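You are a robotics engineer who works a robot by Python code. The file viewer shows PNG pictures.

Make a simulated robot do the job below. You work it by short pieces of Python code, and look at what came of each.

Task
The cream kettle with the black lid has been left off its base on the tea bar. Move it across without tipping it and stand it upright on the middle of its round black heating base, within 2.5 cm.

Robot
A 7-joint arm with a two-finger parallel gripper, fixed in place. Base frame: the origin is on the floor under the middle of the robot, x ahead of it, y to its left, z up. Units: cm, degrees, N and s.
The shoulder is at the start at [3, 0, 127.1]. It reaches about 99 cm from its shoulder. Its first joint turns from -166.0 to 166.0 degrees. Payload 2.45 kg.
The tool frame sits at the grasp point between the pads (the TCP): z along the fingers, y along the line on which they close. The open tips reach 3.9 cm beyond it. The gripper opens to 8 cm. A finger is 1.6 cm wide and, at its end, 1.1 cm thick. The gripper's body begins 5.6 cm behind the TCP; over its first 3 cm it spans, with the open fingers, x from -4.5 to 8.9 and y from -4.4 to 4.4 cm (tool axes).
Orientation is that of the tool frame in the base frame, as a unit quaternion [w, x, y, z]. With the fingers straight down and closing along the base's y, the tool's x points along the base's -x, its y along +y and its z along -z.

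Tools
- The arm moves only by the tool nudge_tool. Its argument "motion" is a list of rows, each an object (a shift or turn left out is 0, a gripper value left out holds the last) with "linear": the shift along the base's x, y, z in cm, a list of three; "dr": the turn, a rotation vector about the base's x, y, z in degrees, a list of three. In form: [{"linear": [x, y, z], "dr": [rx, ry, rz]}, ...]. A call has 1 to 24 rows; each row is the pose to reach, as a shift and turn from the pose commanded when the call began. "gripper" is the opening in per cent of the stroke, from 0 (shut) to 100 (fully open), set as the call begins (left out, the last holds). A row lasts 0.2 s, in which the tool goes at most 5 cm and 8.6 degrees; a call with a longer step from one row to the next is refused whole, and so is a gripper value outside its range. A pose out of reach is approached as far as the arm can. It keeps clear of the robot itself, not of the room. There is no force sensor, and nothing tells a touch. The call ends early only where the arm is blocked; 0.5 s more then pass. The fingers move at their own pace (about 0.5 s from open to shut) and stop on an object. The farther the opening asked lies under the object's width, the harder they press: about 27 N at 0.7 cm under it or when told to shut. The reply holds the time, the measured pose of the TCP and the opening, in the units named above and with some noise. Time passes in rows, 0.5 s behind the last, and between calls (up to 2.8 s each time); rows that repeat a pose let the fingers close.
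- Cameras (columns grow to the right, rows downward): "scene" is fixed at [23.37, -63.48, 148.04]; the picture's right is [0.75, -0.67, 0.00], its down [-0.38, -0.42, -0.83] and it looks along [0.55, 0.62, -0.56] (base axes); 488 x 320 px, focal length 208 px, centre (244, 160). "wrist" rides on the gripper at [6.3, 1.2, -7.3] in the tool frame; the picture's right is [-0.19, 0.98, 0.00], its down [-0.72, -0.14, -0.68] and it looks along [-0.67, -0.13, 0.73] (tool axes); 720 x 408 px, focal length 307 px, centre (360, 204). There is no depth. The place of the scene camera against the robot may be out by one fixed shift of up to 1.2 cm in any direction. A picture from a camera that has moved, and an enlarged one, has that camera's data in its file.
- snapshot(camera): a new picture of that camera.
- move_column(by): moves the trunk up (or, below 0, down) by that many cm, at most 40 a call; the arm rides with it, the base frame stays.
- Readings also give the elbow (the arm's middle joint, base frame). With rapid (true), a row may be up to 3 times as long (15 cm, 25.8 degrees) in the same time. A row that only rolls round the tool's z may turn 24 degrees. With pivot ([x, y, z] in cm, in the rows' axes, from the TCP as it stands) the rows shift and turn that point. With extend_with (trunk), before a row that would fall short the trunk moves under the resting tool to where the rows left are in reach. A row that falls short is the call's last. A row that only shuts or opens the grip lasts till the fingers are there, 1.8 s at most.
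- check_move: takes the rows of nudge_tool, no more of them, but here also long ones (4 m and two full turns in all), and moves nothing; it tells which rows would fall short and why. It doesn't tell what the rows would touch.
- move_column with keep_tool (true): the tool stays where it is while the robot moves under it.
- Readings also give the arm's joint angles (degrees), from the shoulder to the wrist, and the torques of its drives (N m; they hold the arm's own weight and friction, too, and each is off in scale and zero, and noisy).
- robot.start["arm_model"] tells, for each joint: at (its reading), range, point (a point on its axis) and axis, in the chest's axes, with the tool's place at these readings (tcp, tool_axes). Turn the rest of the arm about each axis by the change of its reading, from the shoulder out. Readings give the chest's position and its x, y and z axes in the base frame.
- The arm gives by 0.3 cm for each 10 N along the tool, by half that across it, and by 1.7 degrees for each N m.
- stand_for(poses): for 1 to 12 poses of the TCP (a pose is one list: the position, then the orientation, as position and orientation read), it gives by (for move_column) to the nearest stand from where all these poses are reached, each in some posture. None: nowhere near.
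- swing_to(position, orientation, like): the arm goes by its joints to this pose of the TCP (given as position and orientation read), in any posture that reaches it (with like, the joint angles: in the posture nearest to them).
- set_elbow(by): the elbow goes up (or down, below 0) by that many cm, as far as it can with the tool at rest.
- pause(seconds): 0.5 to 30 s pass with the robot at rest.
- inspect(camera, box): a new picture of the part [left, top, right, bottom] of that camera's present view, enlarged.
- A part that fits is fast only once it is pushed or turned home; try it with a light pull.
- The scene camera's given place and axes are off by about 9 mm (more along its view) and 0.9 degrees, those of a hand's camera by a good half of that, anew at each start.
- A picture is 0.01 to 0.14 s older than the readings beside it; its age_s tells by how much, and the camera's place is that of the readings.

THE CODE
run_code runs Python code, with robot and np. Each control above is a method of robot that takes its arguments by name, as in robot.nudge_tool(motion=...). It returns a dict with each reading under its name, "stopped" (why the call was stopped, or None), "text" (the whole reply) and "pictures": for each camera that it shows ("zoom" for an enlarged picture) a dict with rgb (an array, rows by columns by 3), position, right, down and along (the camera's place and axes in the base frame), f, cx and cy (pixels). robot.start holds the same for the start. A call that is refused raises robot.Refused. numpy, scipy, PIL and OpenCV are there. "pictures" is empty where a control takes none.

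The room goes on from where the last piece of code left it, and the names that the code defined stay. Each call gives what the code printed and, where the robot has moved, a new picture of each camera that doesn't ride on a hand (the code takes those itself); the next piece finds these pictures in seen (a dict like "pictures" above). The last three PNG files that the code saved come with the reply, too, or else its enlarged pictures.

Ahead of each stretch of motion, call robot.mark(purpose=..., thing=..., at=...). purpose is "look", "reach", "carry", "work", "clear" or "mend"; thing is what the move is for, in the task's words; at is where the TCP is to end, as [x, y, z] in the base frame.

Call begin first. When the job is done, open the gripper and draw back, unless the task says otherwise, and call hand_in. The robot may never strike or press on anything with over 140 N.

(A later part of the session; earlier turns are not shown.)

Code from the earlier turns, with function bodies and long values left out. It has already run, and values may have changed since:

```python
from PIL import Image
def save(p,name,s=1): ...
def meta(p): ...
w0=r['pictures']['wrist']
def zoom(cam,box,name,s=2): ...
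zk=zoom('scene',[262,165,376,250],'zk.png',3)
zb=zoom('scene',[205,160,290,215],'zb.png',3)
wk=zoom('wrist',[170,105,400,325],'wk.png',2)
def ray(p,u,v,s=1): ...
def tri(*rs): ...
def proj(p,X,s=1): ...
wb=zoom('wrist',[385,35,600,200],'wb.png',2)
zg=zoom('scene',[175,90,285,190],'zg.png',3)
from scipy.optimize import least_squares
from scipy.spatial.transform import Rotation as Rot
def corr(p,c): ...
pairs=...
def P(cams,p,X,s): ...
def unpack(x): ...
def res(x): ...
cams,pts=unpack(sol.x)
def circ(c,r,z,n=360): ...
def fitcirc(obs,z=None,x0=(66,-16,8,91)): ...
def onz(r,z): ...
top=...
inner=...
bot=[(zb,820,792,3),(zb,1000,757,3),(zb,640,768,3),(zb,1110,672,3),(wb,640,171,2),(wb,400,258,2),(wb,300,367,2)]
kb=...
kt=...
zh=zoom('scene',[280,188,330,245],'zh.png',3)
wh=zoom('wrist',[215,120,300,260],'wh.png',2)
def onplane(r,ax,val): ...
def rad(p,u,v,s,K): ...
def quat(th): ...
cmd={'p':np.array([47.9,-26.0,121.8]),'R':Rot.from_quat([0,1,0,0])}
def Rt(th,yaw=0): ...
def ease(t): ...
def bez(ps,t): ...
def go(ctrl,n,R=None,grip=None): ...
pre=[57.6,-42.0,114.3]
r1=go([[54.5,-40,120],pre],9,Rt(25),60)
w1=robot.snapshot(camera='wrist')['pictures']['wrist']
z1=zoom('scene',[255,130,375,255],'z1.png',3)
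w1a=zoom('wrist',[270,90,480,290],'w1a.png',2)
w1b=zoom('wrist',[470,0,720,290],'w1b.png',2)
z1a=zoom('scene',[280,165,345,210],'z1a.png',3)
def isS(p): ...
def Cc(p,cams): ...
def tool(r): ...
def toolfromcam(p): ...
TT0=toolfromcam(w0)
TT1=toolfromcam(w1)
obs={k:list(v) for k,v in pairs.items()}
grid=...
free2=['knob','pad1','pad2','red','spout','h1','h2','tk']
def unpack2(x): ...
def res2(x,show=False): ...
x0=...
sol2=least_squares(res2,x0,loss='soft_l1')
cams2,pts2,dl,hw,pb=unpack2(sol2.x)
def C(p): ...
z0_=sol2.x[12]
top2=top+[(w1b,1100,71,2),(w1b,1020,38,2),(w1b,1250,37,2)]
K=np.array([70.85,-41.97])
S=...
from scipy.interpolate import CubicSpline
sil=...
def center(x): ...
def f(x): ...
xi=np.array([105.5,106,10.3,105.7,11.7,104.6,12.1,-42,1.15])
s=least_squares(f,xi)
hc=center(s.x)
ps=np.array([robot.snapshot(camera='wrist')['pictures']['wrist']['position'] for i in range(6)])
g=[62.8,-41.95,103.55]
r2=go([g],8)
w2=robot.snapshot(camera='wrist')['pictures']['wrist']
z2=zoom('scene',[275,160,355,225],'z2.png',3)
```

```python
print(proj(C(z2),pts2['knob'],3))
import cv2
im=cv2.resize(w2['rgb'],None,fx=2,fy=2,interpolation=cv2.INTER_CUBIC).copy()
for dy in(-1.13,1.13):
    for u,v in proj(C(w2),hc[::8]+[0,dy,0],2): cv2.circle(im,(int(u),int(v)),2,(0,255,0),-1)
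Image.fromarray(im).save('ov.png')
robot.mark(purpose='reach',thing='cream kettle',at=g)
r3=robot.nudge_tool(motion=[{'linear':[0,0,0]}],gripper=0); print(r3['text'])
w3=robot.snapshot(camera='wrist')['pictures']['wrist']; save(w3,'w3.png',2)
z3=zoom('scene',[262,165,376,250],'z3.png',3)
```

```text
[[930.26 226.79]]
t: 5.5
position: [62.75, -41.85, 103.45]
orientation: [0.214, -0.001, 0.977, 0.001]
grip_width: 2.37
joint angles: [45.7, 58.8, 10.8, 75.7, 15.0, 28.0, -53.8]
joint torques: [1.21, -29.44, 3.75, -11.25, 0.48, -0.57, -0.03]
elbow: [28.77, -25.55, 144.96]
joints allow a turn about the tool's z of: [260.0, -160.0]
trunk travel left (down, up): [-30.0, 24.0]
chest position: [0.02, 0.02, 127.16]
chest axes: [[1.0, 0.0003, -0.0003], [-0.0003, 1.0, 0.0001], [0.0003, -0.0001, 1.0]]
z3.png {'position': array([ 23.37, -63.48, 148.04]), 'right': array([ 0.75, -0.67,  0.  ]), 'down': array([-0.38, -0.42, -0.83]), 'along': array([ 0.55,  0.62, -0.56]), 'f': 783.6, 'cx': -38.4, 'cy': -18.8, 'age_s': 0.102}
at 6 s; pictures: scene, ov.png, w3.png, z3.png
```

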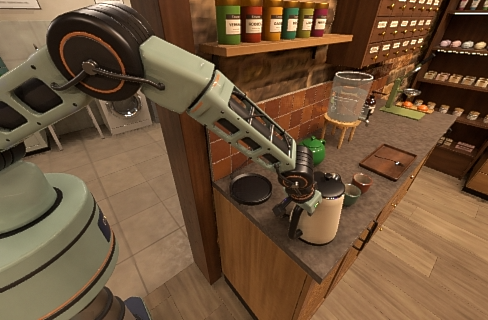

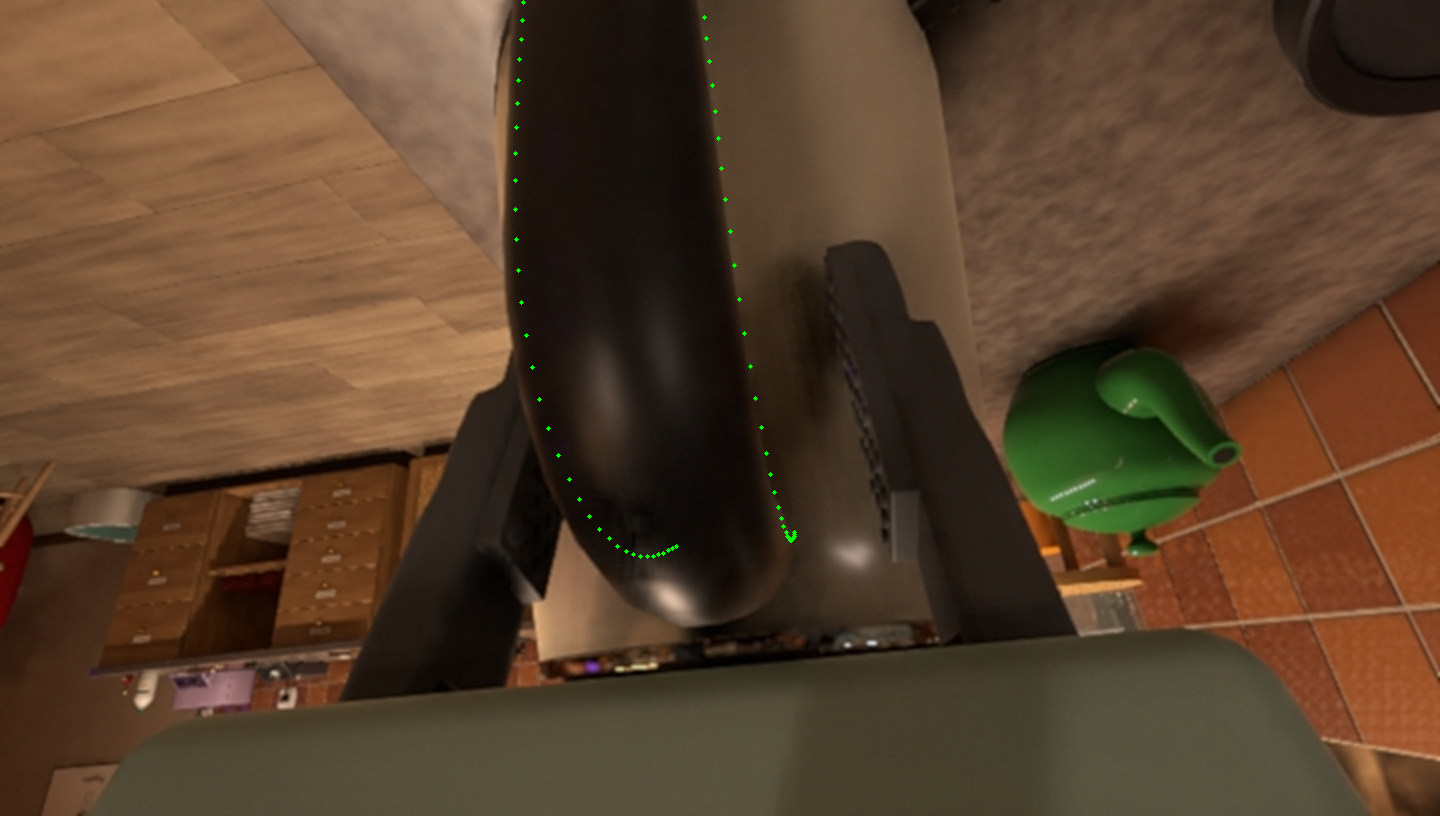

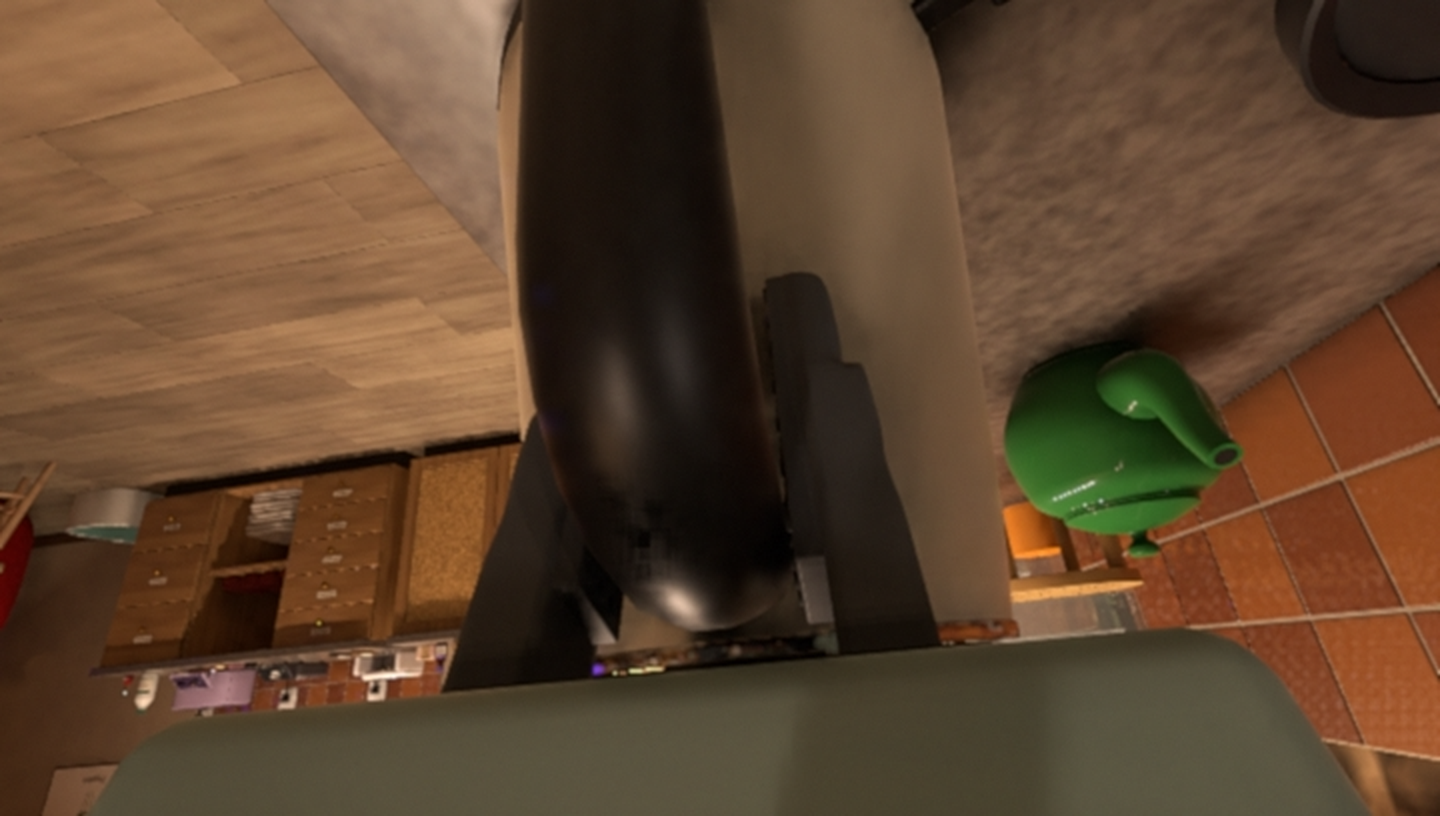

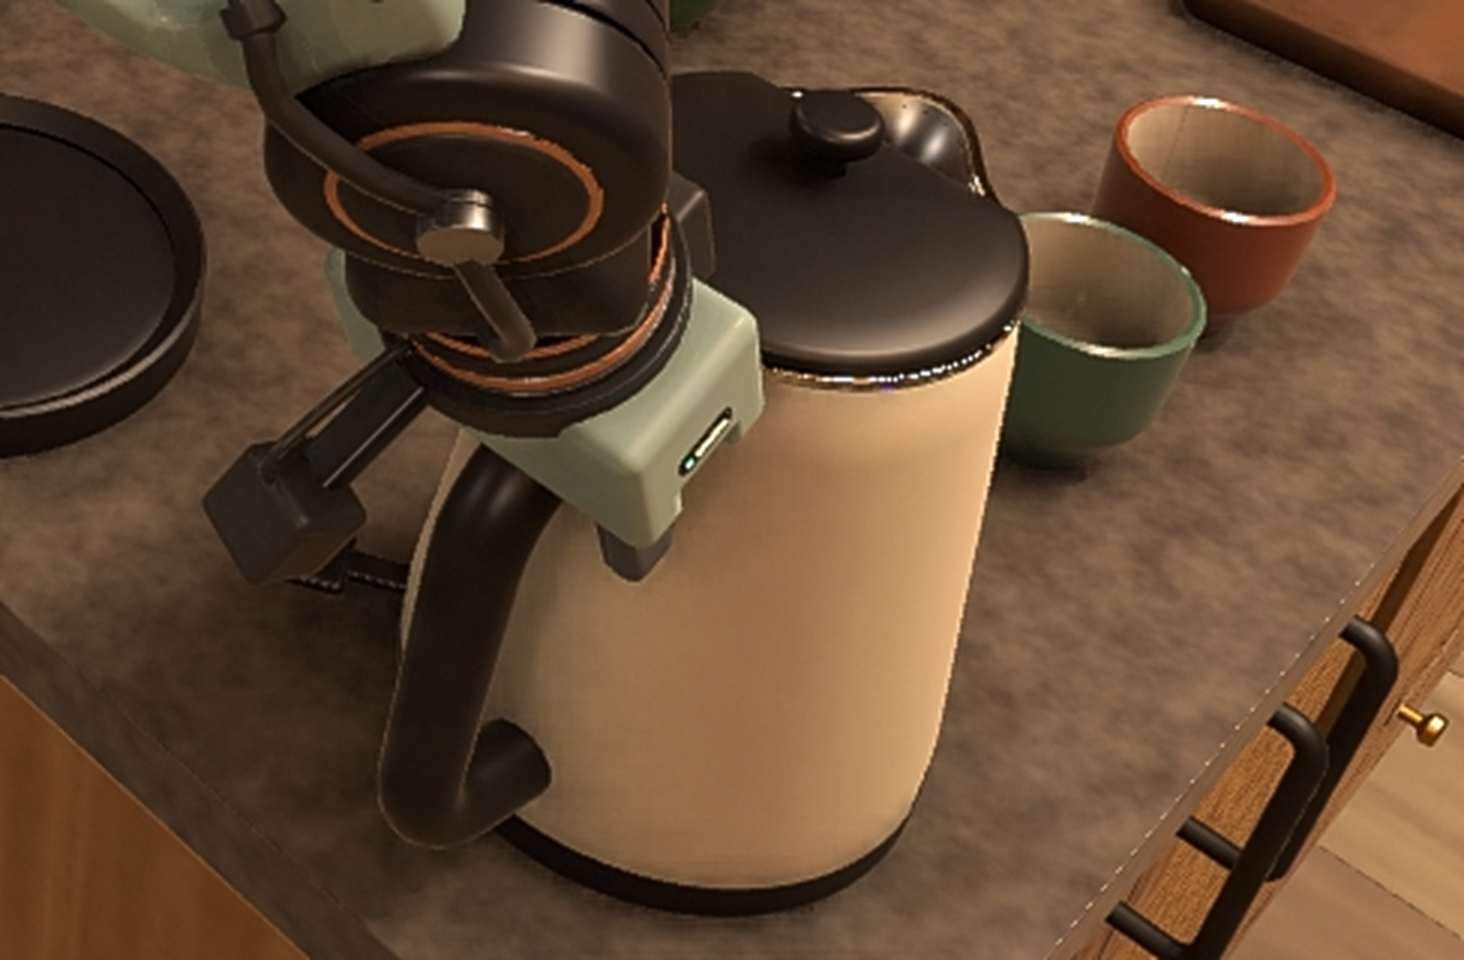

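```python
up=[62.5,-40.2,109.6]
robot.mark(purpose='carry',thing='cream kettle',at=up)
r4=go([[62.8,-41.95,108],up],8)
w4=robot.snapshot(camera='wrist')['pictures']['wrist']; save(w4,'w4.png',2)
z4=zoom('scene',[250,145,376,250],'z4.png',3)
```

```text
t: 8.4
position: [62.52, -40.07, 109.5]
orientation: [0.214, -0.001, 0.977, 0.001]
grip_width: 0.02
joint angles: [44.6, 51.3, 10.3, 80.2, 14.9, 30.5, -51.2]
joint torques: [1.22, -27.63, 2.92, -9.98, 0.38, -0.45, -0.01]
elbow: [27.91, -23.4, 149.49]
joints allow a turn about the tool's z of: [250.0, -170.0]
trunk travel left (down, up): [-30.0, 24.0]
chest position: [0.07, 0.02, 127.16]
chest axes: [[1.0, 0.0002, -0.0003], [-0.0002, 1.0, 0.0001], [0.0003, -0.0001, 1.0]]
z4.png {'position': array([ 23.37, -63.48, 148.04]), 'right': array([ 0.75, -0.67,  0.  ]), 'down': array([-0.38, -0.42, -0.83]), 'along': array([ 0.55,  0.62, -0.56]), 'f': 634.3, 'cx': 33.7, 'cy': 45.7, 'age_s': 0.102}
at 8 s; pictures: scene, w4.png, z4.png
```

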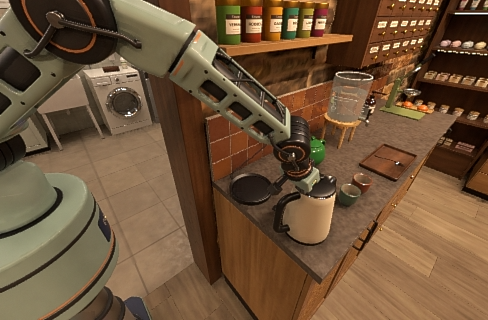

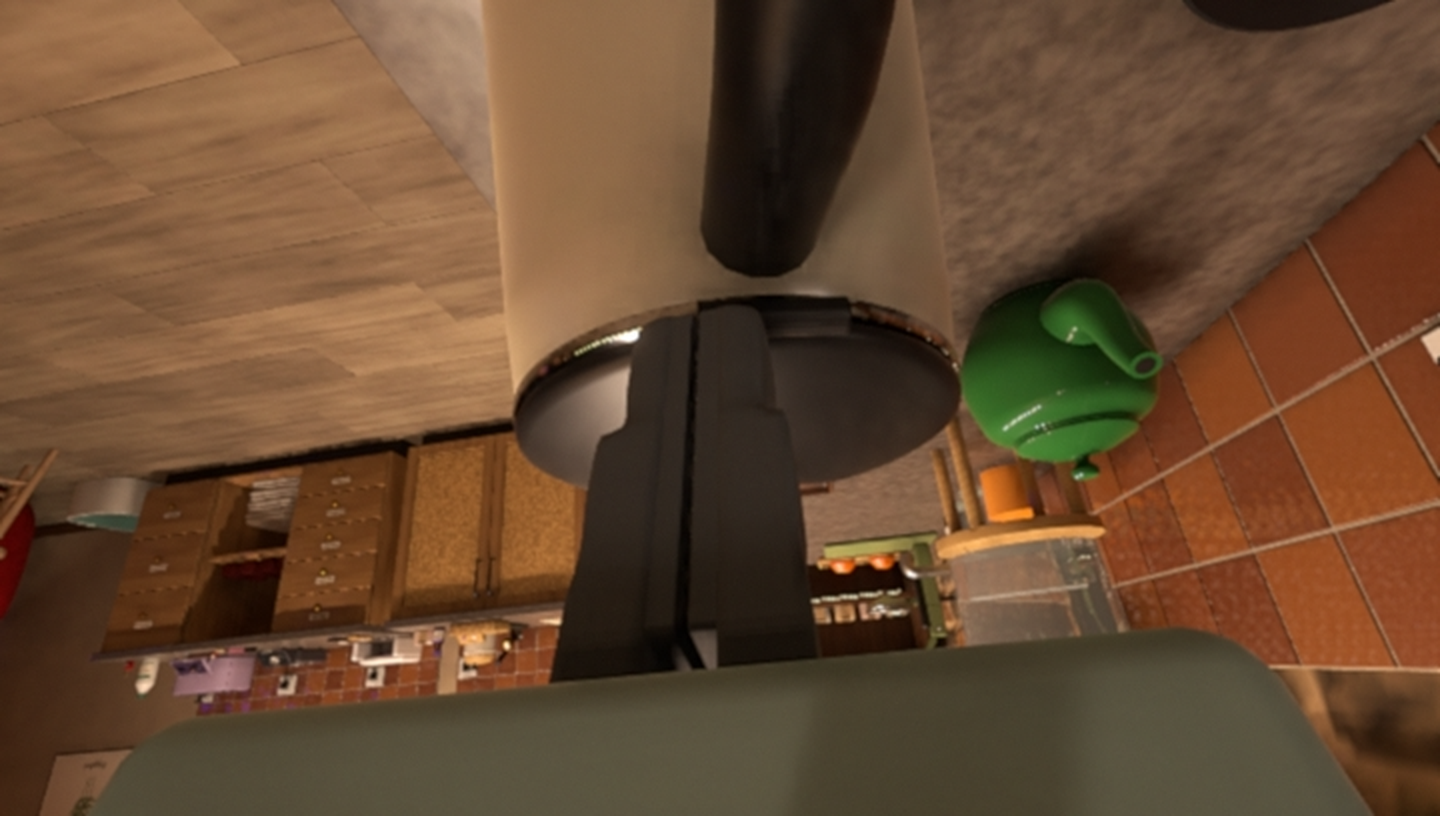

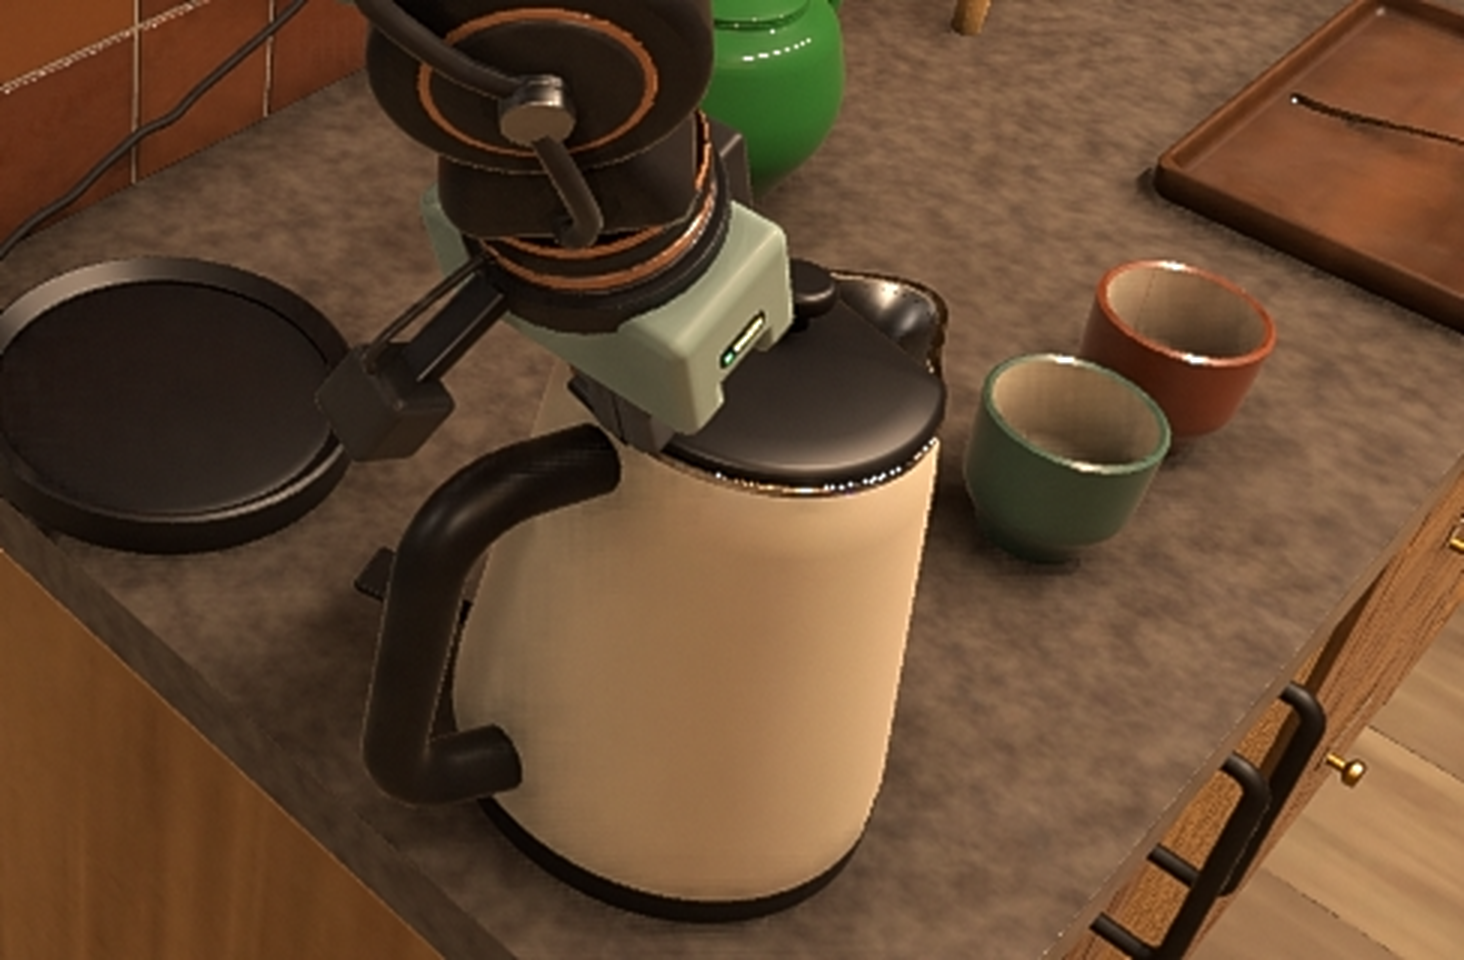

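```python
z4a=zoom('scene',[265,170,350,252],'z4a.png',3)
z4b=zoom('scene',[262,185,322,245],'z4b.png',3)
w4a=zoom('wrist',[230,0,500,260],'w4a.png',2)
```

```text
z4a.png {'position': array([ 23.37, -63.48, 148.04]), 'right': array([ 0.75, -0.67,  0.  ]), 'down': array([-0.38, -0.42, -0.83]), 'along': array([ 0.55,  0.62, -0.56]), 'f': 812.2, 'cx': -3.8, 'cy': -39.0, 'age_s': 0.102}
z4b.png {'position': array([ 23.37, -63.48, 148.04]), 'right': array([ 0.75, -0.67,  0.  ]), 'down': array([-0.38, -0.42, -0.83]), 'along': array([ 0.55,  0.62, -0.56]), 'f': 1110.0, 'cx': -12.0, 'cy': -133.3, 'age_s': 0.102}
w4a.png {'position': array([ 53.53, -38.93, 113.5 ]), 'right': array([0.17, 0.98, 0.08]), 'down': array([ 0.37, -0.14,  0.92]), 'along': array([ 0.91, -0.13, -0.39]), 'f': 481.9, 'cx': 352.2, 'cy': 320.1, 'age_s': 0.027}
at 8 s; pictures: z4a.png, z4b.png, w4a.png
```

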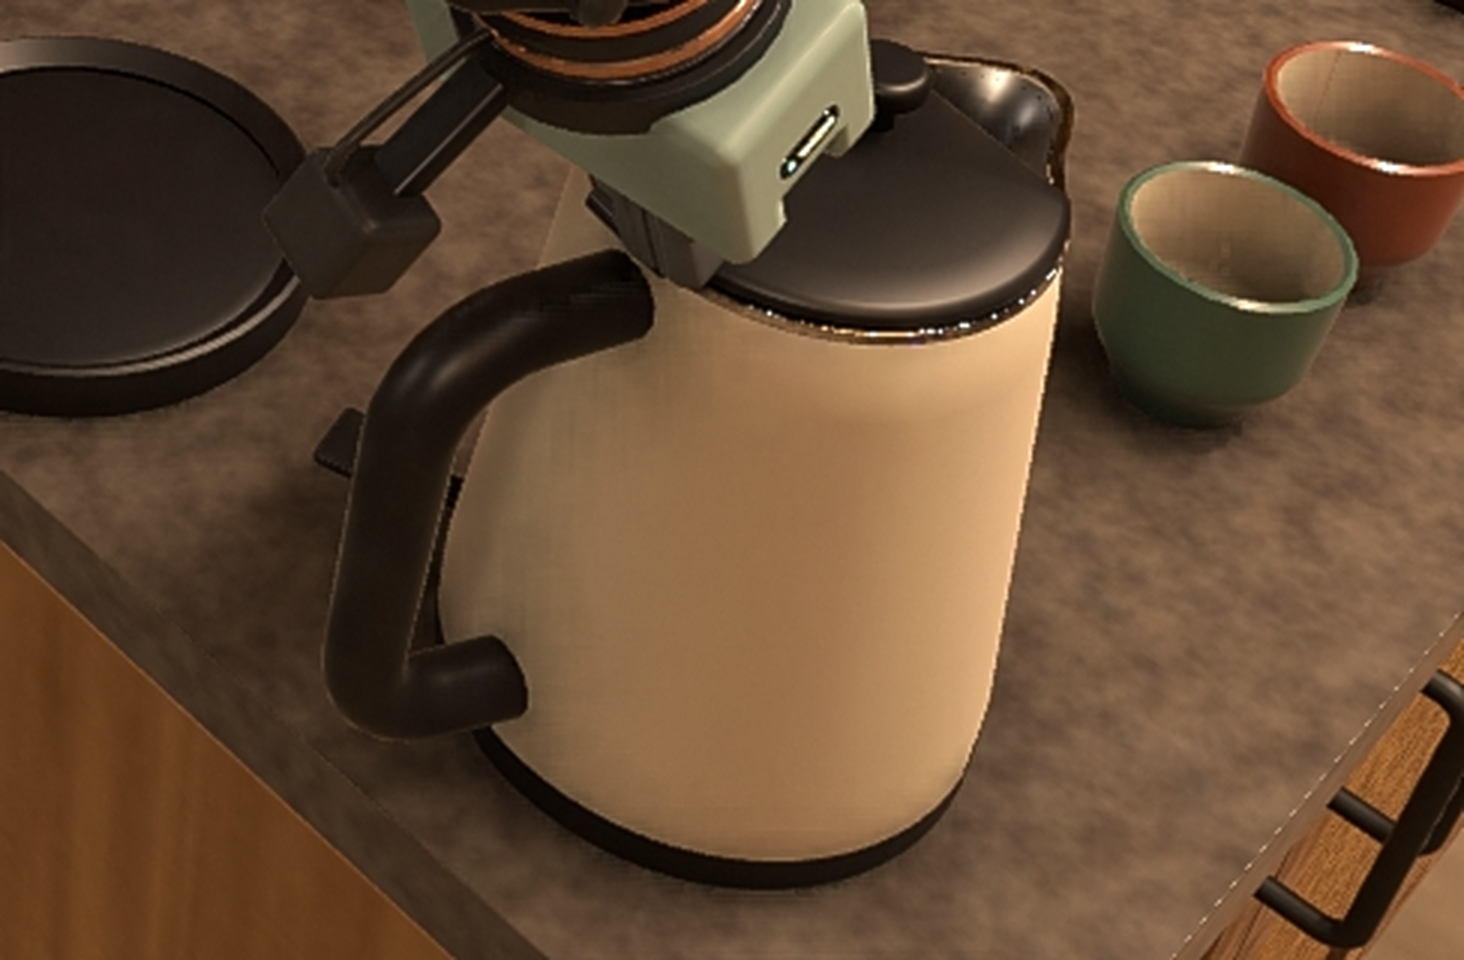

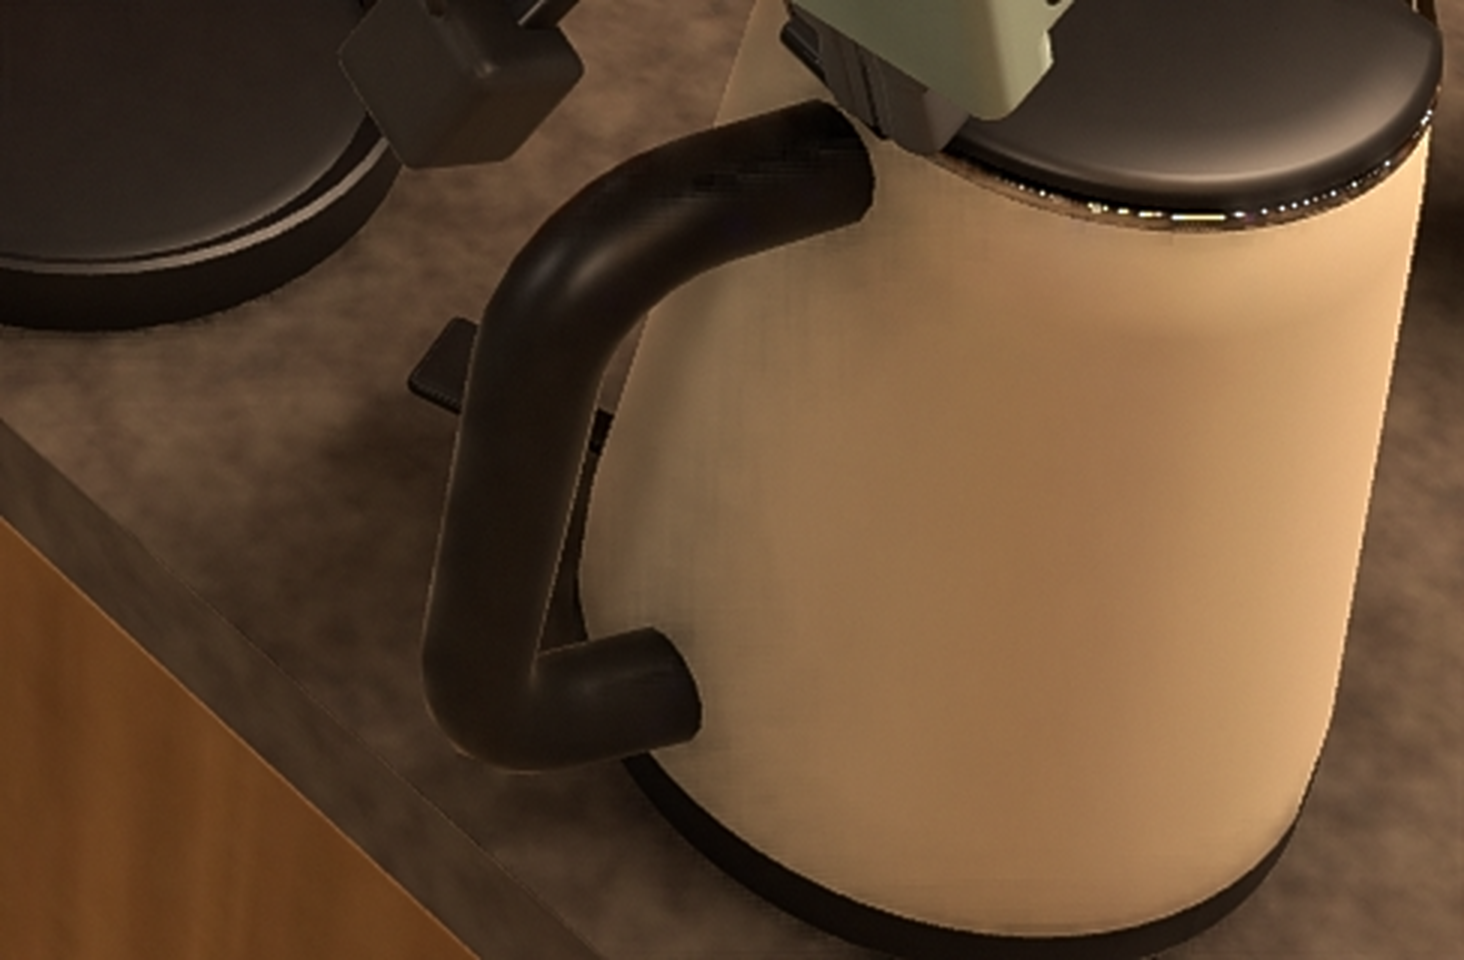

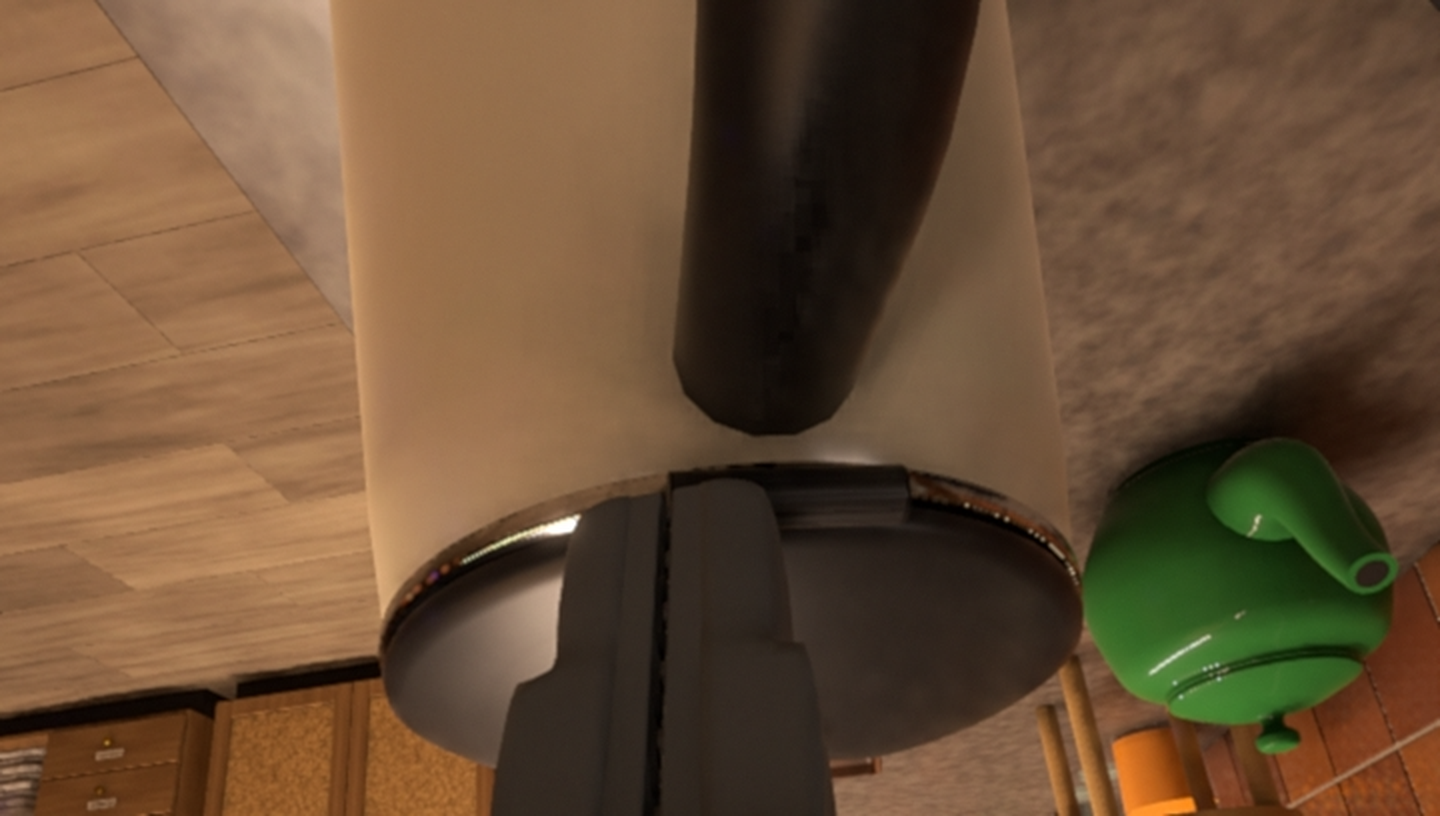

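```python
print('bottom',fitcirc([(z4a,u,v,3) for u,v in[(475,738),(540,810),(640,865),(770,889),(880,868),(950,808)]],z0_,(70,-42,7,90)))
print('rim',fitcirc([(z4a,u,v,3) for u,v in[(740,303),(820,330),(900,335),(980,322),(1040,288)]]+[(w4a,u,v,2) for u,v in[(400,605),(470,557),(560,520),(640,490),(950,487),(1030,527),(1075,580)]],None,(70,-42,7,107)))
print('h1',tri(ray(C(z4b),790,28,3),ray(C(w4a),907,495,2)))
# kettle model in its own frame (x toward the spout, origin bottom centre)
K0=np.r_[K,z0_]
HC=hc-K0; HC[:,1]=0
def kpose(x): return np.array(x[:3]),(Rot.from_euler('ZYX',x[3:6],degrees=True)).as_matrix()
def wallr(z): return np.interp(z,[2.9,3.3,7.5,8.5,13.5,16,18.5],[7.76,7.76,7.2,7.15,6.62,6.27,5.9])
def kres(x,O,prior=None):
    t,R=kpose(x); r=[]
    def loc(o_):
        o,d=ray(C(o_[0]),*o_[1:]); return R.T@(o-t),R.T@d
    for o_ in O.get('handle',[]):
        o,d=loc(o_); r.append(np.linalg.norm(np.cross(HC-o,d),axis=1).min()-1.14)
    for o_ in O.get('wall',[]):
        o,d=loc(o_); s=-(o[:2]@d[:2])/(d[:2]@d[:2]); X=o+s*d; r.append(np.linalg.norm(X[:2])-wallr(X[2]))
    for o_ in O.get('foot',[]):
        X=onz(loc(o_),0); r.append(np.linalg.norm(X[:2])-RF)
    for o_ in O.get('rim',[]):
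        X=onz(loc(o_),19.52); r.append(np.linalg.norm(X[:2])-5.9)
    for k,o_ in O.get('pts',[]):
        o,d=loc(o_); r+=list(np.cross(pts2[k]-K0-o,d))
    return np.array(r)
RF=np.mean([np.linalg.norm(onz(ray(C(p),u,v,s),z0_)[:2]-K) for p,u,v,s in kb[:5]]); print('RF',RF)
O4={'handle':[(z4b,u,v,3) for u,v in[(750,118),(650,155),(560,220),(495,300),(465,410),(440,540),(425,660),(800,237),(700,277),(630,335),(598,400),(570,520),(545,630)]]+[(w4a,u,v,2) for u,v in[(696,10),(688,180),(676,340),(977,10),(925,210),(865,360)]],
'wall':[(z4a,u,v,3) for u,v in[(552,225),(470,465),(1055,310),(1025,510),(995,670)]]+[(w4a,u,v,2) for u,v in[(331,10),(355,330),(378,580),(1007,10),(1045,300),(1068,530)]],
'foot':[(z4a,u,v,3) for u,v in[(475,738),(540,810),(640,865),(770,889),(880,868),(950,808)]],
'rim':[(z4a,u,v,3) for u,v in[(740,303),(820,330),(900,335),(980,322),(1040,288)]],
'pts':[('h1',(z4b,790,28,3)),('h1',(w4a,907,495,2)),('pad1',(z4b,410,383,3)),('pad2',(z4b,458,319,3))]}
s=least_squares(kres,[68.5,-42,88,-18,0,0],args=(O4,)); print(s.x,s.fun); k4=s.x
```

```text
bottom (array([ 69.21, -40.18,   7.87,  90.  ]), array([-0.02,  0.04, -0.01, -0.03,  0.03, -0.01,  0.  ]))
rim (array([ 69.04, -40.28,   5.74, 107.2 ]), array([-0.07,  0.  , -0.06, -0.04,  0.03,  0.13, -0.04, -0.09,  0.11,  0.11, -0.07, -0.02,  0.  ]))
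h1 (array([ 63.13, -37.47, 107.94]), [0.04, 0.04])
RF 7.6245520305431
[ 68.88 -40.36  88.1  -14.57  -0.3   -0.01] [-0.01 -0.03 -0.07 -0.02 -0.09  0.08  0.12 -0.03  0.01  0.02  0.07 -0.04 -0.2   0.04  0.04 -0.01 -0.02 -0.03 -0.01  0.03  0.1   0.06  0.04 -0.01
  0.04 -0.12 -0.07 -0.04 -0.12 -0.11  0.01  0.   -0.08 -0.08  0.06  0.12 -0.07  0.04 -0.03 -0.03 -0.02  0.07  0.06  0.11 -0.01  0.04  0.02 -0.02
  0.02  0.01 -0.01 -0.02 -0.02]
at 8 s; pictures: none, as the robot has not moved
```

```python
am=robot.start['arm_model']; AT=np.array(am['at']); PT=np.array(am['point']); AX=np.array(am['axis']); RG=np.array(am['range'])
CH=np.array([0.04,0.02,127.16])
def fk(q):
    R=np.eye(3); t=np.zeros(3); P=[];A=[]
    for i in range(7):
        P.append(R@PT[i]+t); A.append(R@AX[i])
        Ri=Rot.from_rotvec(AX[i]/np.linalg.norm(AX[i])*np.radians(q[i]-AT[i])).as_matrix()
        t=R@(PT[i]-Ri@PT[i])+t; R=R@Ri
    return R@np.array(am['tcp'])+t+CH, R@np.array(am['tool_axes']).T, np.array(P)+CH, np.array(A)
print(fk(r4['joint angles'])[:2])
def ik(p,R,q0):
    q=np.array(q0,float)
    for it in range(60):
        t,Rq,P,A=fk(q); e=np.r_[(p-t)/30,(R*Rot.from_matrix(Rq).inv()).as_rotvec()]
        if np.linalg.norm(e)<1e-4: break
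        J=np.r_[np.cross(A,t-P).T/30,A.T]; dq=J.T@np.linalg.solve(J@J.T+1e-3*np.eye(6),e); q+=np.degrees(dq)*min(1,0.3/abs(dq).max())
    return q
def es(psi):
    a=np.radians(psi); return np.array([-np.cos(a),-np.sin(a),0]),np.array([-np.sin(a),np.cos(a),0])
def side(Kc,psi,beta=40,back=0,z=99.6,rho=12.23):
    e,s=es(psi); b=np.radians(beta); x=np.cos(b)*e+np.sin(b)*np.array([0,0,1.]); zz=-s
    return np.r_[Kc[:2],z]+rho*e+back*s, Rot.from_matrix(np.c_[x,np.cross(zz,x),zz])
K1=np.array([68.9,-40.35]); B=np.array([67.0,-14.25]); psi1=-14.6
def rowsof(poses): return [{'linear':[float(v) for v in p-cmd['p']],'dr':[float(v) for v in np.degrees((R*cmd['R'].inv()).as_rotvec())]} for p,R in poses]
pg,Rg=side(K1,psi1,back=8); print(pg,np.degrees((Rg*cmd['R'].inv()).as_rotvec()))
carry=[side(K1+(B-K1)*t,psi1+(60-psi1)*t,z=105) for t in np.linspace(0,1,6)]
from scipy.spatial.transform import Slerp
for name,mid in(('direct',None),('viaForward',Rt(75,-25))):
    sl=Slerp([0,1],Rot.concatenate([cmd['R'],Rg])) if mid is None else Slerp([0,.45,1],Rot.concatenate([cmd['R'],mid,Rg]))
    path=[(bez([cmd['p'],[56,-36,118],[57,-26,110],pg],t),sl(t)) for t in np.linspace(0,1,13)[1:]]+[side(K1,psi1)]+carry
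    q=r4['joint angles']; print(name)
    for p,R in path:
        q=ik(p,R,q); print(np.round(q),fk(q)[2][3].round())
    print(robot.check_move(motion=rowsof(path)))
```

```text
(array([ 62.4 , -40.03, 109.64]), array([[-0.91, -0.  ,  0.42],
       [-0.  ,  1.  ,  0.  ],
       [-0.42,  0.  , -0.91]]))
[ 59.08 -29.53  99.6 ] [-85.84  61.8    2.09]
direct
[ 37.  47.   2.  85.  10.  29. -45.] [ 29. -19. 152.]
[ 28.  44.  -7.  88.   4.  28. -39.] [ 30. -15. 154.]
[ 17.  43. -17.  91.  -2.  28. -31.] [ 32. -10. 154.]
[  7.  45. -27.  93.  -8.  28. -24.] [ 34.  -6. 154.]
[ -2.  48. -35.  95. -13.  30. -18.] [ 35.  -1. 152.]
[-10.  53. -41.  95. -17.  32. -12.] [ 37.   3. 149.]
[-15.  59. -46.  94. -20.  35.  -8.] [ 39.   7. 145.]
[-19.  66. -49.  92. -22.  39.  -4.] [ 40.  10. 141.]
[-22.  73. -51.  89. -24.  43.  -2.] [ 41.  12. 136.]
[-23.  81. -52.  85. -25.  49.   0.] [ 41.  13. 131.]
[-23.  88. -54.  79. -27.  55.   1.] [ 42.  13. 126.]
[-21.  96. -55.  72. -29.  61.   1.] [ 42.  11. 121.]
[-15.  97. -57.  72. -31.  54.   2.] [ 42.   7. 120.]
[-17.  92. -59.  78. -32.  52.   0.] [ 43.   9. 124.]
[-27.  97. -65.  93. -39.  32.  12.] [ 40.  15. 121.]
[-37. 110. -75. 103. -43.  10.  26.] [ 35.  20. 113.]
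[-45. 132. -87. 111. -37. -12.  38.] [ 27.  18. 100.]
[-46. 151. -98. 115. -21. -26.  40.] [20. 12. 92.]
[ -39.  162. -112.  116.   -2.  -32.   36.] [16.  6. 89.]
{'stopped': None, 'text': 'every row is in reach', 'every row is in reach': '', 'pictures': {}}
viaForward
[ 52.  47.  19.  92.  20.  15. -57.] [ 24. -24. 152.]
[ 63.  47.  34. 102.  24.  -1. -63.] [ 19. -27. 153.]
[ 75.  53.  49. 110.  20. -19. -65.] [ 15. -32. 150.]
[ 81.  61.  58. 116.  11. -35. -63.] [ 12. -35. 145.]
[ 83.  69.  61. 120.   2. -50. -60.] [ 11. -38. 140.]
[ 76.  64.  57. 122.  10. -58. -66.] [ 15. -36. 143.]
[ 64.  57.  50. 120.  32. -61. -80.] [ 21. -31. 147.]
[ 52.  55.  43. 114.  50. -66. -96.] [ 26. -26. 148.]
[  42.   58.   37.  107.   65.  -75. -112.] [ 32. -22. 146.]
[  33.   64.   31.   97.   73.  -85. -128.] [ 36. -19. 142.]
[  26.   72.   24.   85.   78.  -96. -143.] [ 39. -16. 136.]
[  20.   81.   18.   72.   79. -104. -159.] [ 42. -13. 130.]
[  26.   81.   15.   72.   76.  -99. -160.] [ 40. -17. 130.]
[  26.   74.   15.   78.   76.  -99. -161.] [ 39. -17. 135.]
[  26.   69.   13.   93.   66.  -94. -152.] [ 39. -16. 138.]
[  24.   66.   10.  103.   54.  -91. -145.] [ 38. -15. 140.]
[  23.   64.    7.  111.   40.  -90. -139.] [ 38. -15. 142.]
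[  22.   63.    4.  115.   25.  -89. -134.] [ 38. -14. 142.]
[  21.   63.    1.  116.   10.  -89. -131.] [ 38. -13. 142.]
{'stopped': None, 'text': 'every row is in reach', 'every row is in reach': '', 'pictures': {}}
at 8 s; pictures: scene
```

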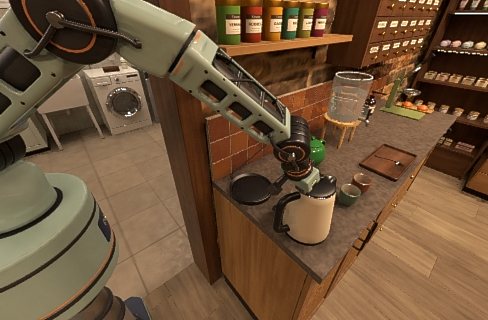

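```python
q=AT.copy()
for t in np.linspace(0,1,20): q=ik(bez([[47.9,-26,121.8],[54.5,-40,120],pre],t),Rt(25*t),q)
print(q,r1['joint angles'])
q=np.array(r1['joint angles'])
for t in np.linspace(0,1,20): q=ik(bez([pre,g],t),Rt(25),q)
print(q,r2['joint angles'])
q=np.array(r3['joint angles'])
for t in np.linspace(0,1,20): q=ik(bez([g,up],t),Rt(25),q)
print(q,r4['joint angles'])
zp=zoom('scene',[120,150,260,300],'zp.png',3)
print(robot.stand_for(poses=[list(map(float,np.r_[p,np.roll(R.as_quat(),1)])) for p,R in [side(K1,psi1,back=8),side(K1,psi1),carry[-1]]]))
for psi in(60,75,90,110):
    c2=[side(K1+(B-K1)*t,psi1+(psi-psi1)*t,z=105) for t in np.linspace(0,1,6)]
    sl=Slerp([0,1],Rot.concatenate([cmd['R'],Rg]))
    path=[(bez([cmd['p'],[56,-36,118],[57,-26,110],pg],t),sl(t)) for t in np.linspace(0,1,13)[1:]]+[side(K1,psi1)]+c2
    print(psi,robot.check_move(motion=rowsof(path))['text'])
```

```text
[ 50.18  44.51  11.85  85.81  15.85  32.7  -55.08] [50.2, 44.4, 11.6, 85.9, 15.9, 32.9, -55.2]
[ 45.68  58.72  10.72  75.87  15.52  27.72 -54.22] [45.6, 58.7, 10.7, 75.7, 15.0, 28.0, -53.7]
[ 44.65  51.48  10.27  79.96  15.2   30.33 -51.48] [44.6, 51.3, 10.3, 80.2, 14.9, 30.5, -51.2]
zp.png {'position': array([ 23.37, -63.48, 148.04]), 'right': array([ 0.75, -0.67,  0.  ]), 'down': array([-0.38, -0.42, -0.83]), 'along': array([ 0.55,  0.62, -0.56]), 'f': 444.0, 'cx': 359.2, 'cy': 21.3, 'age_s': 0.102}
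{'stopped': None, 'text': 'by: -20.0', 'by': -20.0, 'pictures': {}}
60 every row is in reach
75 every row is in reach
90 every row is in reach
110 every row is in reach
at 8 s; pictures: scene, zp.png
```

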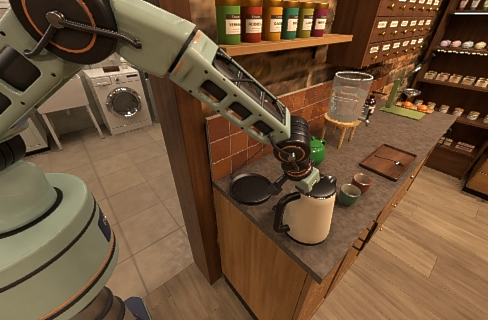

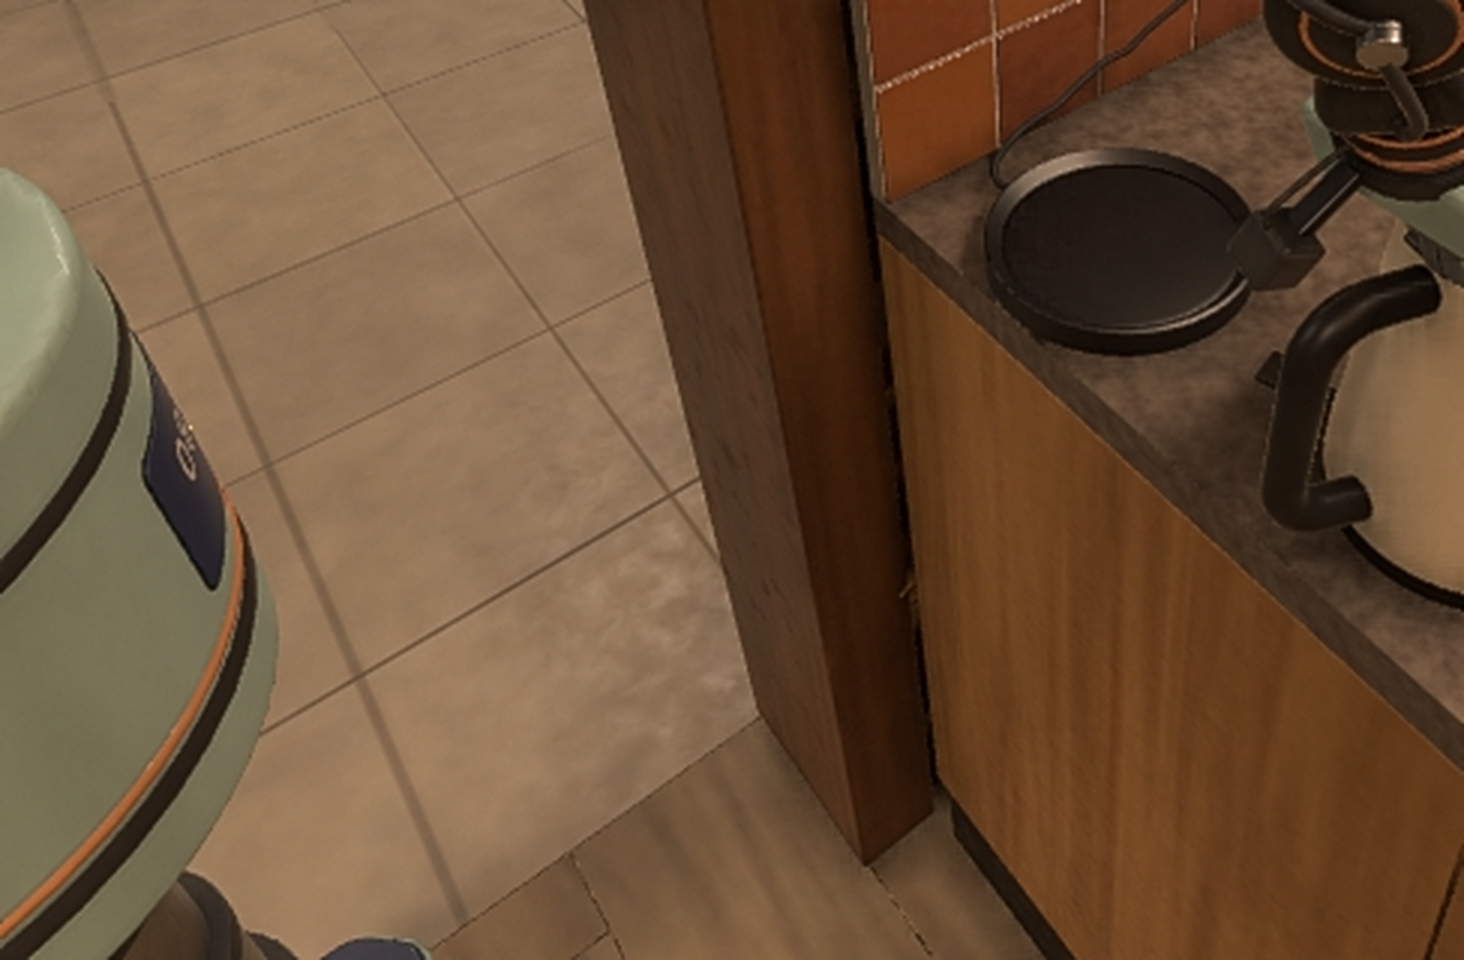

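```python
def totool(TT,p,u,v,s,ax,val):
    o,d=ray(C(p),u,v,s); t,R=TT; return onplane((R.T@(o-t),R.T@d),ax,val)
for uv in[(877,138),(1000,150),(1045,283),(1097,290),(1165,455),(1335,812)]: print(uv,totool(TT1,w1a,*uv,2,0,0.8))
for uv in[(1213,545),(1150,440),(1090,535)]: print(uv,totool(TT0,w0,*uv,2,0,0.8))
print('post',onz(ray(C(zp),866,866,3),0),onz(ray(C(zp),932,808,3),0),onz(ray(C(zp),760,715,3),0))
def side(Kc,psi,beta=40,back=0,z=98.9,rho=12.23,gam=10):
    e,s=es(psi); b=np.radians(beta); g_=np.radians(gam); Z=np.array([0,0,1.])
    zz=-s*np.cos(g_)-Z*np.sin(g_); u=Z*np.cos(g_)-s*np.sin(g_); x=np.cos(b)*e+np.sin(b)*u
    return np.r_[Kc[:2],z]+rho*e-back*zz, Rot.from_matrix(np.c_[x,np.cross(zz,x),zz])
def handpts(w):
    dl=-0.62*(8-w)/2; P=[]
    for sg in(-1,1):
        for z in np.linspace(-4.5,3.9,8):
            for x in(-.8,.8):
                for y in(0,1.1 if z>2 else 1.9): P.append([x,sg*(w/2+y),z+dl])
    for x in(-2.8,0,2.8):
        for y in(-4.4,-2,0,2,4.4):
            for z in(-5.6,-9): P.append([x,y,z])
    for a in np.linspace(0,6.28,12):
        for z in(-9,-13,-17): P.append([4.7*np.cos(a),4.7*np.sin(a),z])
    for v in([2.6,0,0],[-2,0,0],[0,2,0],[0,-2,0],[0,0,2],[0,0,-3],[2.4,1.6,1.7],[2.4,-1.6,1.7]): P.append(np.array([6.3,1.2,-7.3])+v)
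    return np.array(P)
HCs=np.r_[HC[::10],[[-12.1,0,5.5],[-11.3,0,4.4],[-10,0,4],[-8.5,0,4]]]
def dkettle(X,Kc,psi,z0=88.0):
    L=(X-np.r_[Kc,z0])@Rot.from_euler('z',psi,degrees=True).as_matrix()
    r=np.hypot(L[:,0],L[:,1]); top=20.3+0.9*np.clip(1-(r/6.2)**2,0,1)
    a=r-np.maximum(wallr(L[:,2]),6.2); b=L[:,2]-top
    d=np.hypot(np.maximum(a,0),np.maximum(b,0))+np.minimum(np.maximum(a,b),0)
    dh=np.linalg.norm(L[:,None]-HCs[None],axis=2).min(1)-1.2
    dk=np.linalg.norm(L-[1.4,0,21.8],axis=1)-1.4
    return np.minimum(np.minimum(d,dh),dk)
def dbox(X,lo,hi):
    q=np.maximum(np.array(lo)-X,X-np.array(hi)); return np.linalg.norm(np.maximum(q,0),axis=1)+np.minimum(q.max(1),0)
BOX=[([58,-55,0],[300,5,90]),([58,0,0],[300,30,250]),([46,2,0],[58,32,250]),([58,-23,139],[150,2,175])]
def droom(X): return np.min([dbox(X,*b) for b in BOX],axis=0)
def clear(q,w,Kc,psi):
    t,R,P,A=fk(q); H=t+handpts(w)@R.T
    arm=np.array([P[3]+(P[5]-P[3])*s for s in np.linspace(0,1,8)]); rr=np.array([9,7.5,6.5,6,6,6,6.5,7])
    return dkettle(H,Kc,psi).min(),droom(H).min(),(droom(arm)-rr).min(),(dkettle(arm,Kc,psi)-rr).min()
pg,Rg=side(K1,psi1,back=7.5); rvg=np.degrees((Rg*cmd['R'].inv()).as_rotvec()); print(pg,rvg)
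def mkpath(x,n=16):
    return [(bez([cmd['p'],x[0:3],x[3:6],pg],t),Rot.from_rotvec(np.radians(bez([[0,0,0],x[6:9],x[9:12],rvg],t)))*cmd['R']) for t in np.linspace(0,1,n+1)[1:]]
def run(path,q,ws,Kc=K1,psi=psi1):
    out=[]
    for (p,R),w in zip(path,ws):
        q=ik(p,R,q); out.append(np.r_[q,fk(q)[2][3],clear(q,w,Kc,psi)])
    return np.array(out)
for c in([0,-40,0,-30,-20,-20],[0,-30,10,-40,-10,-10],[0,-50,-10,-10,-30,-60]):
    x=np.r_[58,-39,115,53,-29,108,c]; path=mkpath(x); o=run(path,r4['joint angles'],np.minimum(8,np.arange(16)*3))
    print(c,sum(np.degrees((b[1]*a[1].inv()).magnitude()) for a,b in zip([(0,cmd['R'])]+path,path))); print(o[1::2].round(0))
```

```text
(877, 138) [0.8  2.41 2.75]
(1000, 150) [0.8  3.38 2.19]
(1045, 283) [0.8  3.32 0.23]
(1097, 290) [0.8  3.64 0.04]
(1165, 455) [ 0.8   3.61 -1.72]
(1335, 812) [ 0.8   3.66 -4.22]
(1213, 545) [ 0.8   5.17 -4.05]
(1150, 440) [ 0.8   5.27 -2.69]
(1090, 535) [ 0.8   4.18 -3.8 ]
post [48.87  3.29  0.  ] [57.57  3.64  0.  ] [48.56 25.    0.  ]
[ 58.93 -30.12 100.2 ] [-76.85  58.15   5.28]
[0, -40, 0, -30, -20, -20] 130.41073845682322
[[  58.   49.   26.   92.   21.   14.  -64.   22.  -27.  151.    1.   18.   15.   16.]
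 [  68.   50.   38.  102.   22.   -1.  -70.   18.  -29.  151.    2.   18.   15.   17.]
 [  68.   48.   39.  109.   22.  -14.  -71.   18.  -29.  152.    3.   17.   15.   17.]
 [  57.   44.   30.  114.   29.  -23.  -73.   21.  -25.  154.    2.   15.   14.   18.]
 [  37.   42.   13.  114.   49.  -29.  -84.   28.  -18.  155.    1.   12.   12.   18.]
 [  19.   47.   -0.  108.   78.  -37. -109.   34.  -11.  152.    0.    9.    9.   18.]
 [  11.   58.   -3.   96.   98.  -56. -136.   39.   -7.  145.    0.    7.    2.   17.]
 [   6.   74.   -7.   76.  105.  -79. -160.   43.   -4.  134.    2.    5.   -2.   17.]]
[0, -30, 10, -40, -10, -10] 119.60797590250228
[[ 55.  49.  22.  90.  19.  19. -63.  23. -26. 151.   1.  18.  14.  16.]
 [ 61.  47.  29.  99.  19.   7. -69.  20. -27. 153.   1.  17.  14.  17.]
 [ 57.  43.  26. 106.  20.  -4. -69.  21. -25. 154.   2.  16.  13.  17.]
 [ 40.  40.  10. 111.  27. -12. -69.  26. -18. 156.   2.  14.  11.  18.]
 [ 12.  43. -17. 112.  47. -14. -78.  33.  -7. 154.   1.  12.   7.  18.]
 [-29.  78. -68. 107.  82.  17. -83.  40.  16. 134.   0.   9.  -5.  18.]
 [-34. 103. -83.  95.  56.  37. -52.  38.  19. 117.   0.   7.  -7.  17.]
 [-29. 118. -93.  76.  38.  57. -42.  36.  14. 108.   2.   5.  -8.  17.]]
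[0, -50, -10, -10, -30, -60] 154.19036121052758
[[  61.   50.   30.   95.   24.    9.  -64.   21.  -28.  151.    1.   19.   15.   16.]
 [  74.   54.   46.  105.   24.  -11.  -68.   15.  -32.  149.    2.   18.   16.   16.]
 [  75.   55.   50.  112.   24.  -26.  -65.   15.  -32.  149.    3.   18.   16.   17.]
 [  67.   51.   45.  116.   34.  -37.  -65.   19.  -30.  150.    2.   16.   15.   18.]
 [  54.   48.   35.  114.   53.  -43.  -76.   24.  -25.  152.    1.   13.   13.   18.]
 [  40.   51.   27.  107.   76.  -53.  -99.   30.  -20.  150.    1.   10.   10.   18.]
 [  28.   60.   21.   94.   90.  -71. -127.   36.  -16.  144.   -0.    7.    6.   16.]
 [  17.   75.   11.   76.   90.  -91. -159.   42.  -11.  134.    2.    5.    4.   17.]]
at 8 s; pictures: none, as the robot has not moved
```

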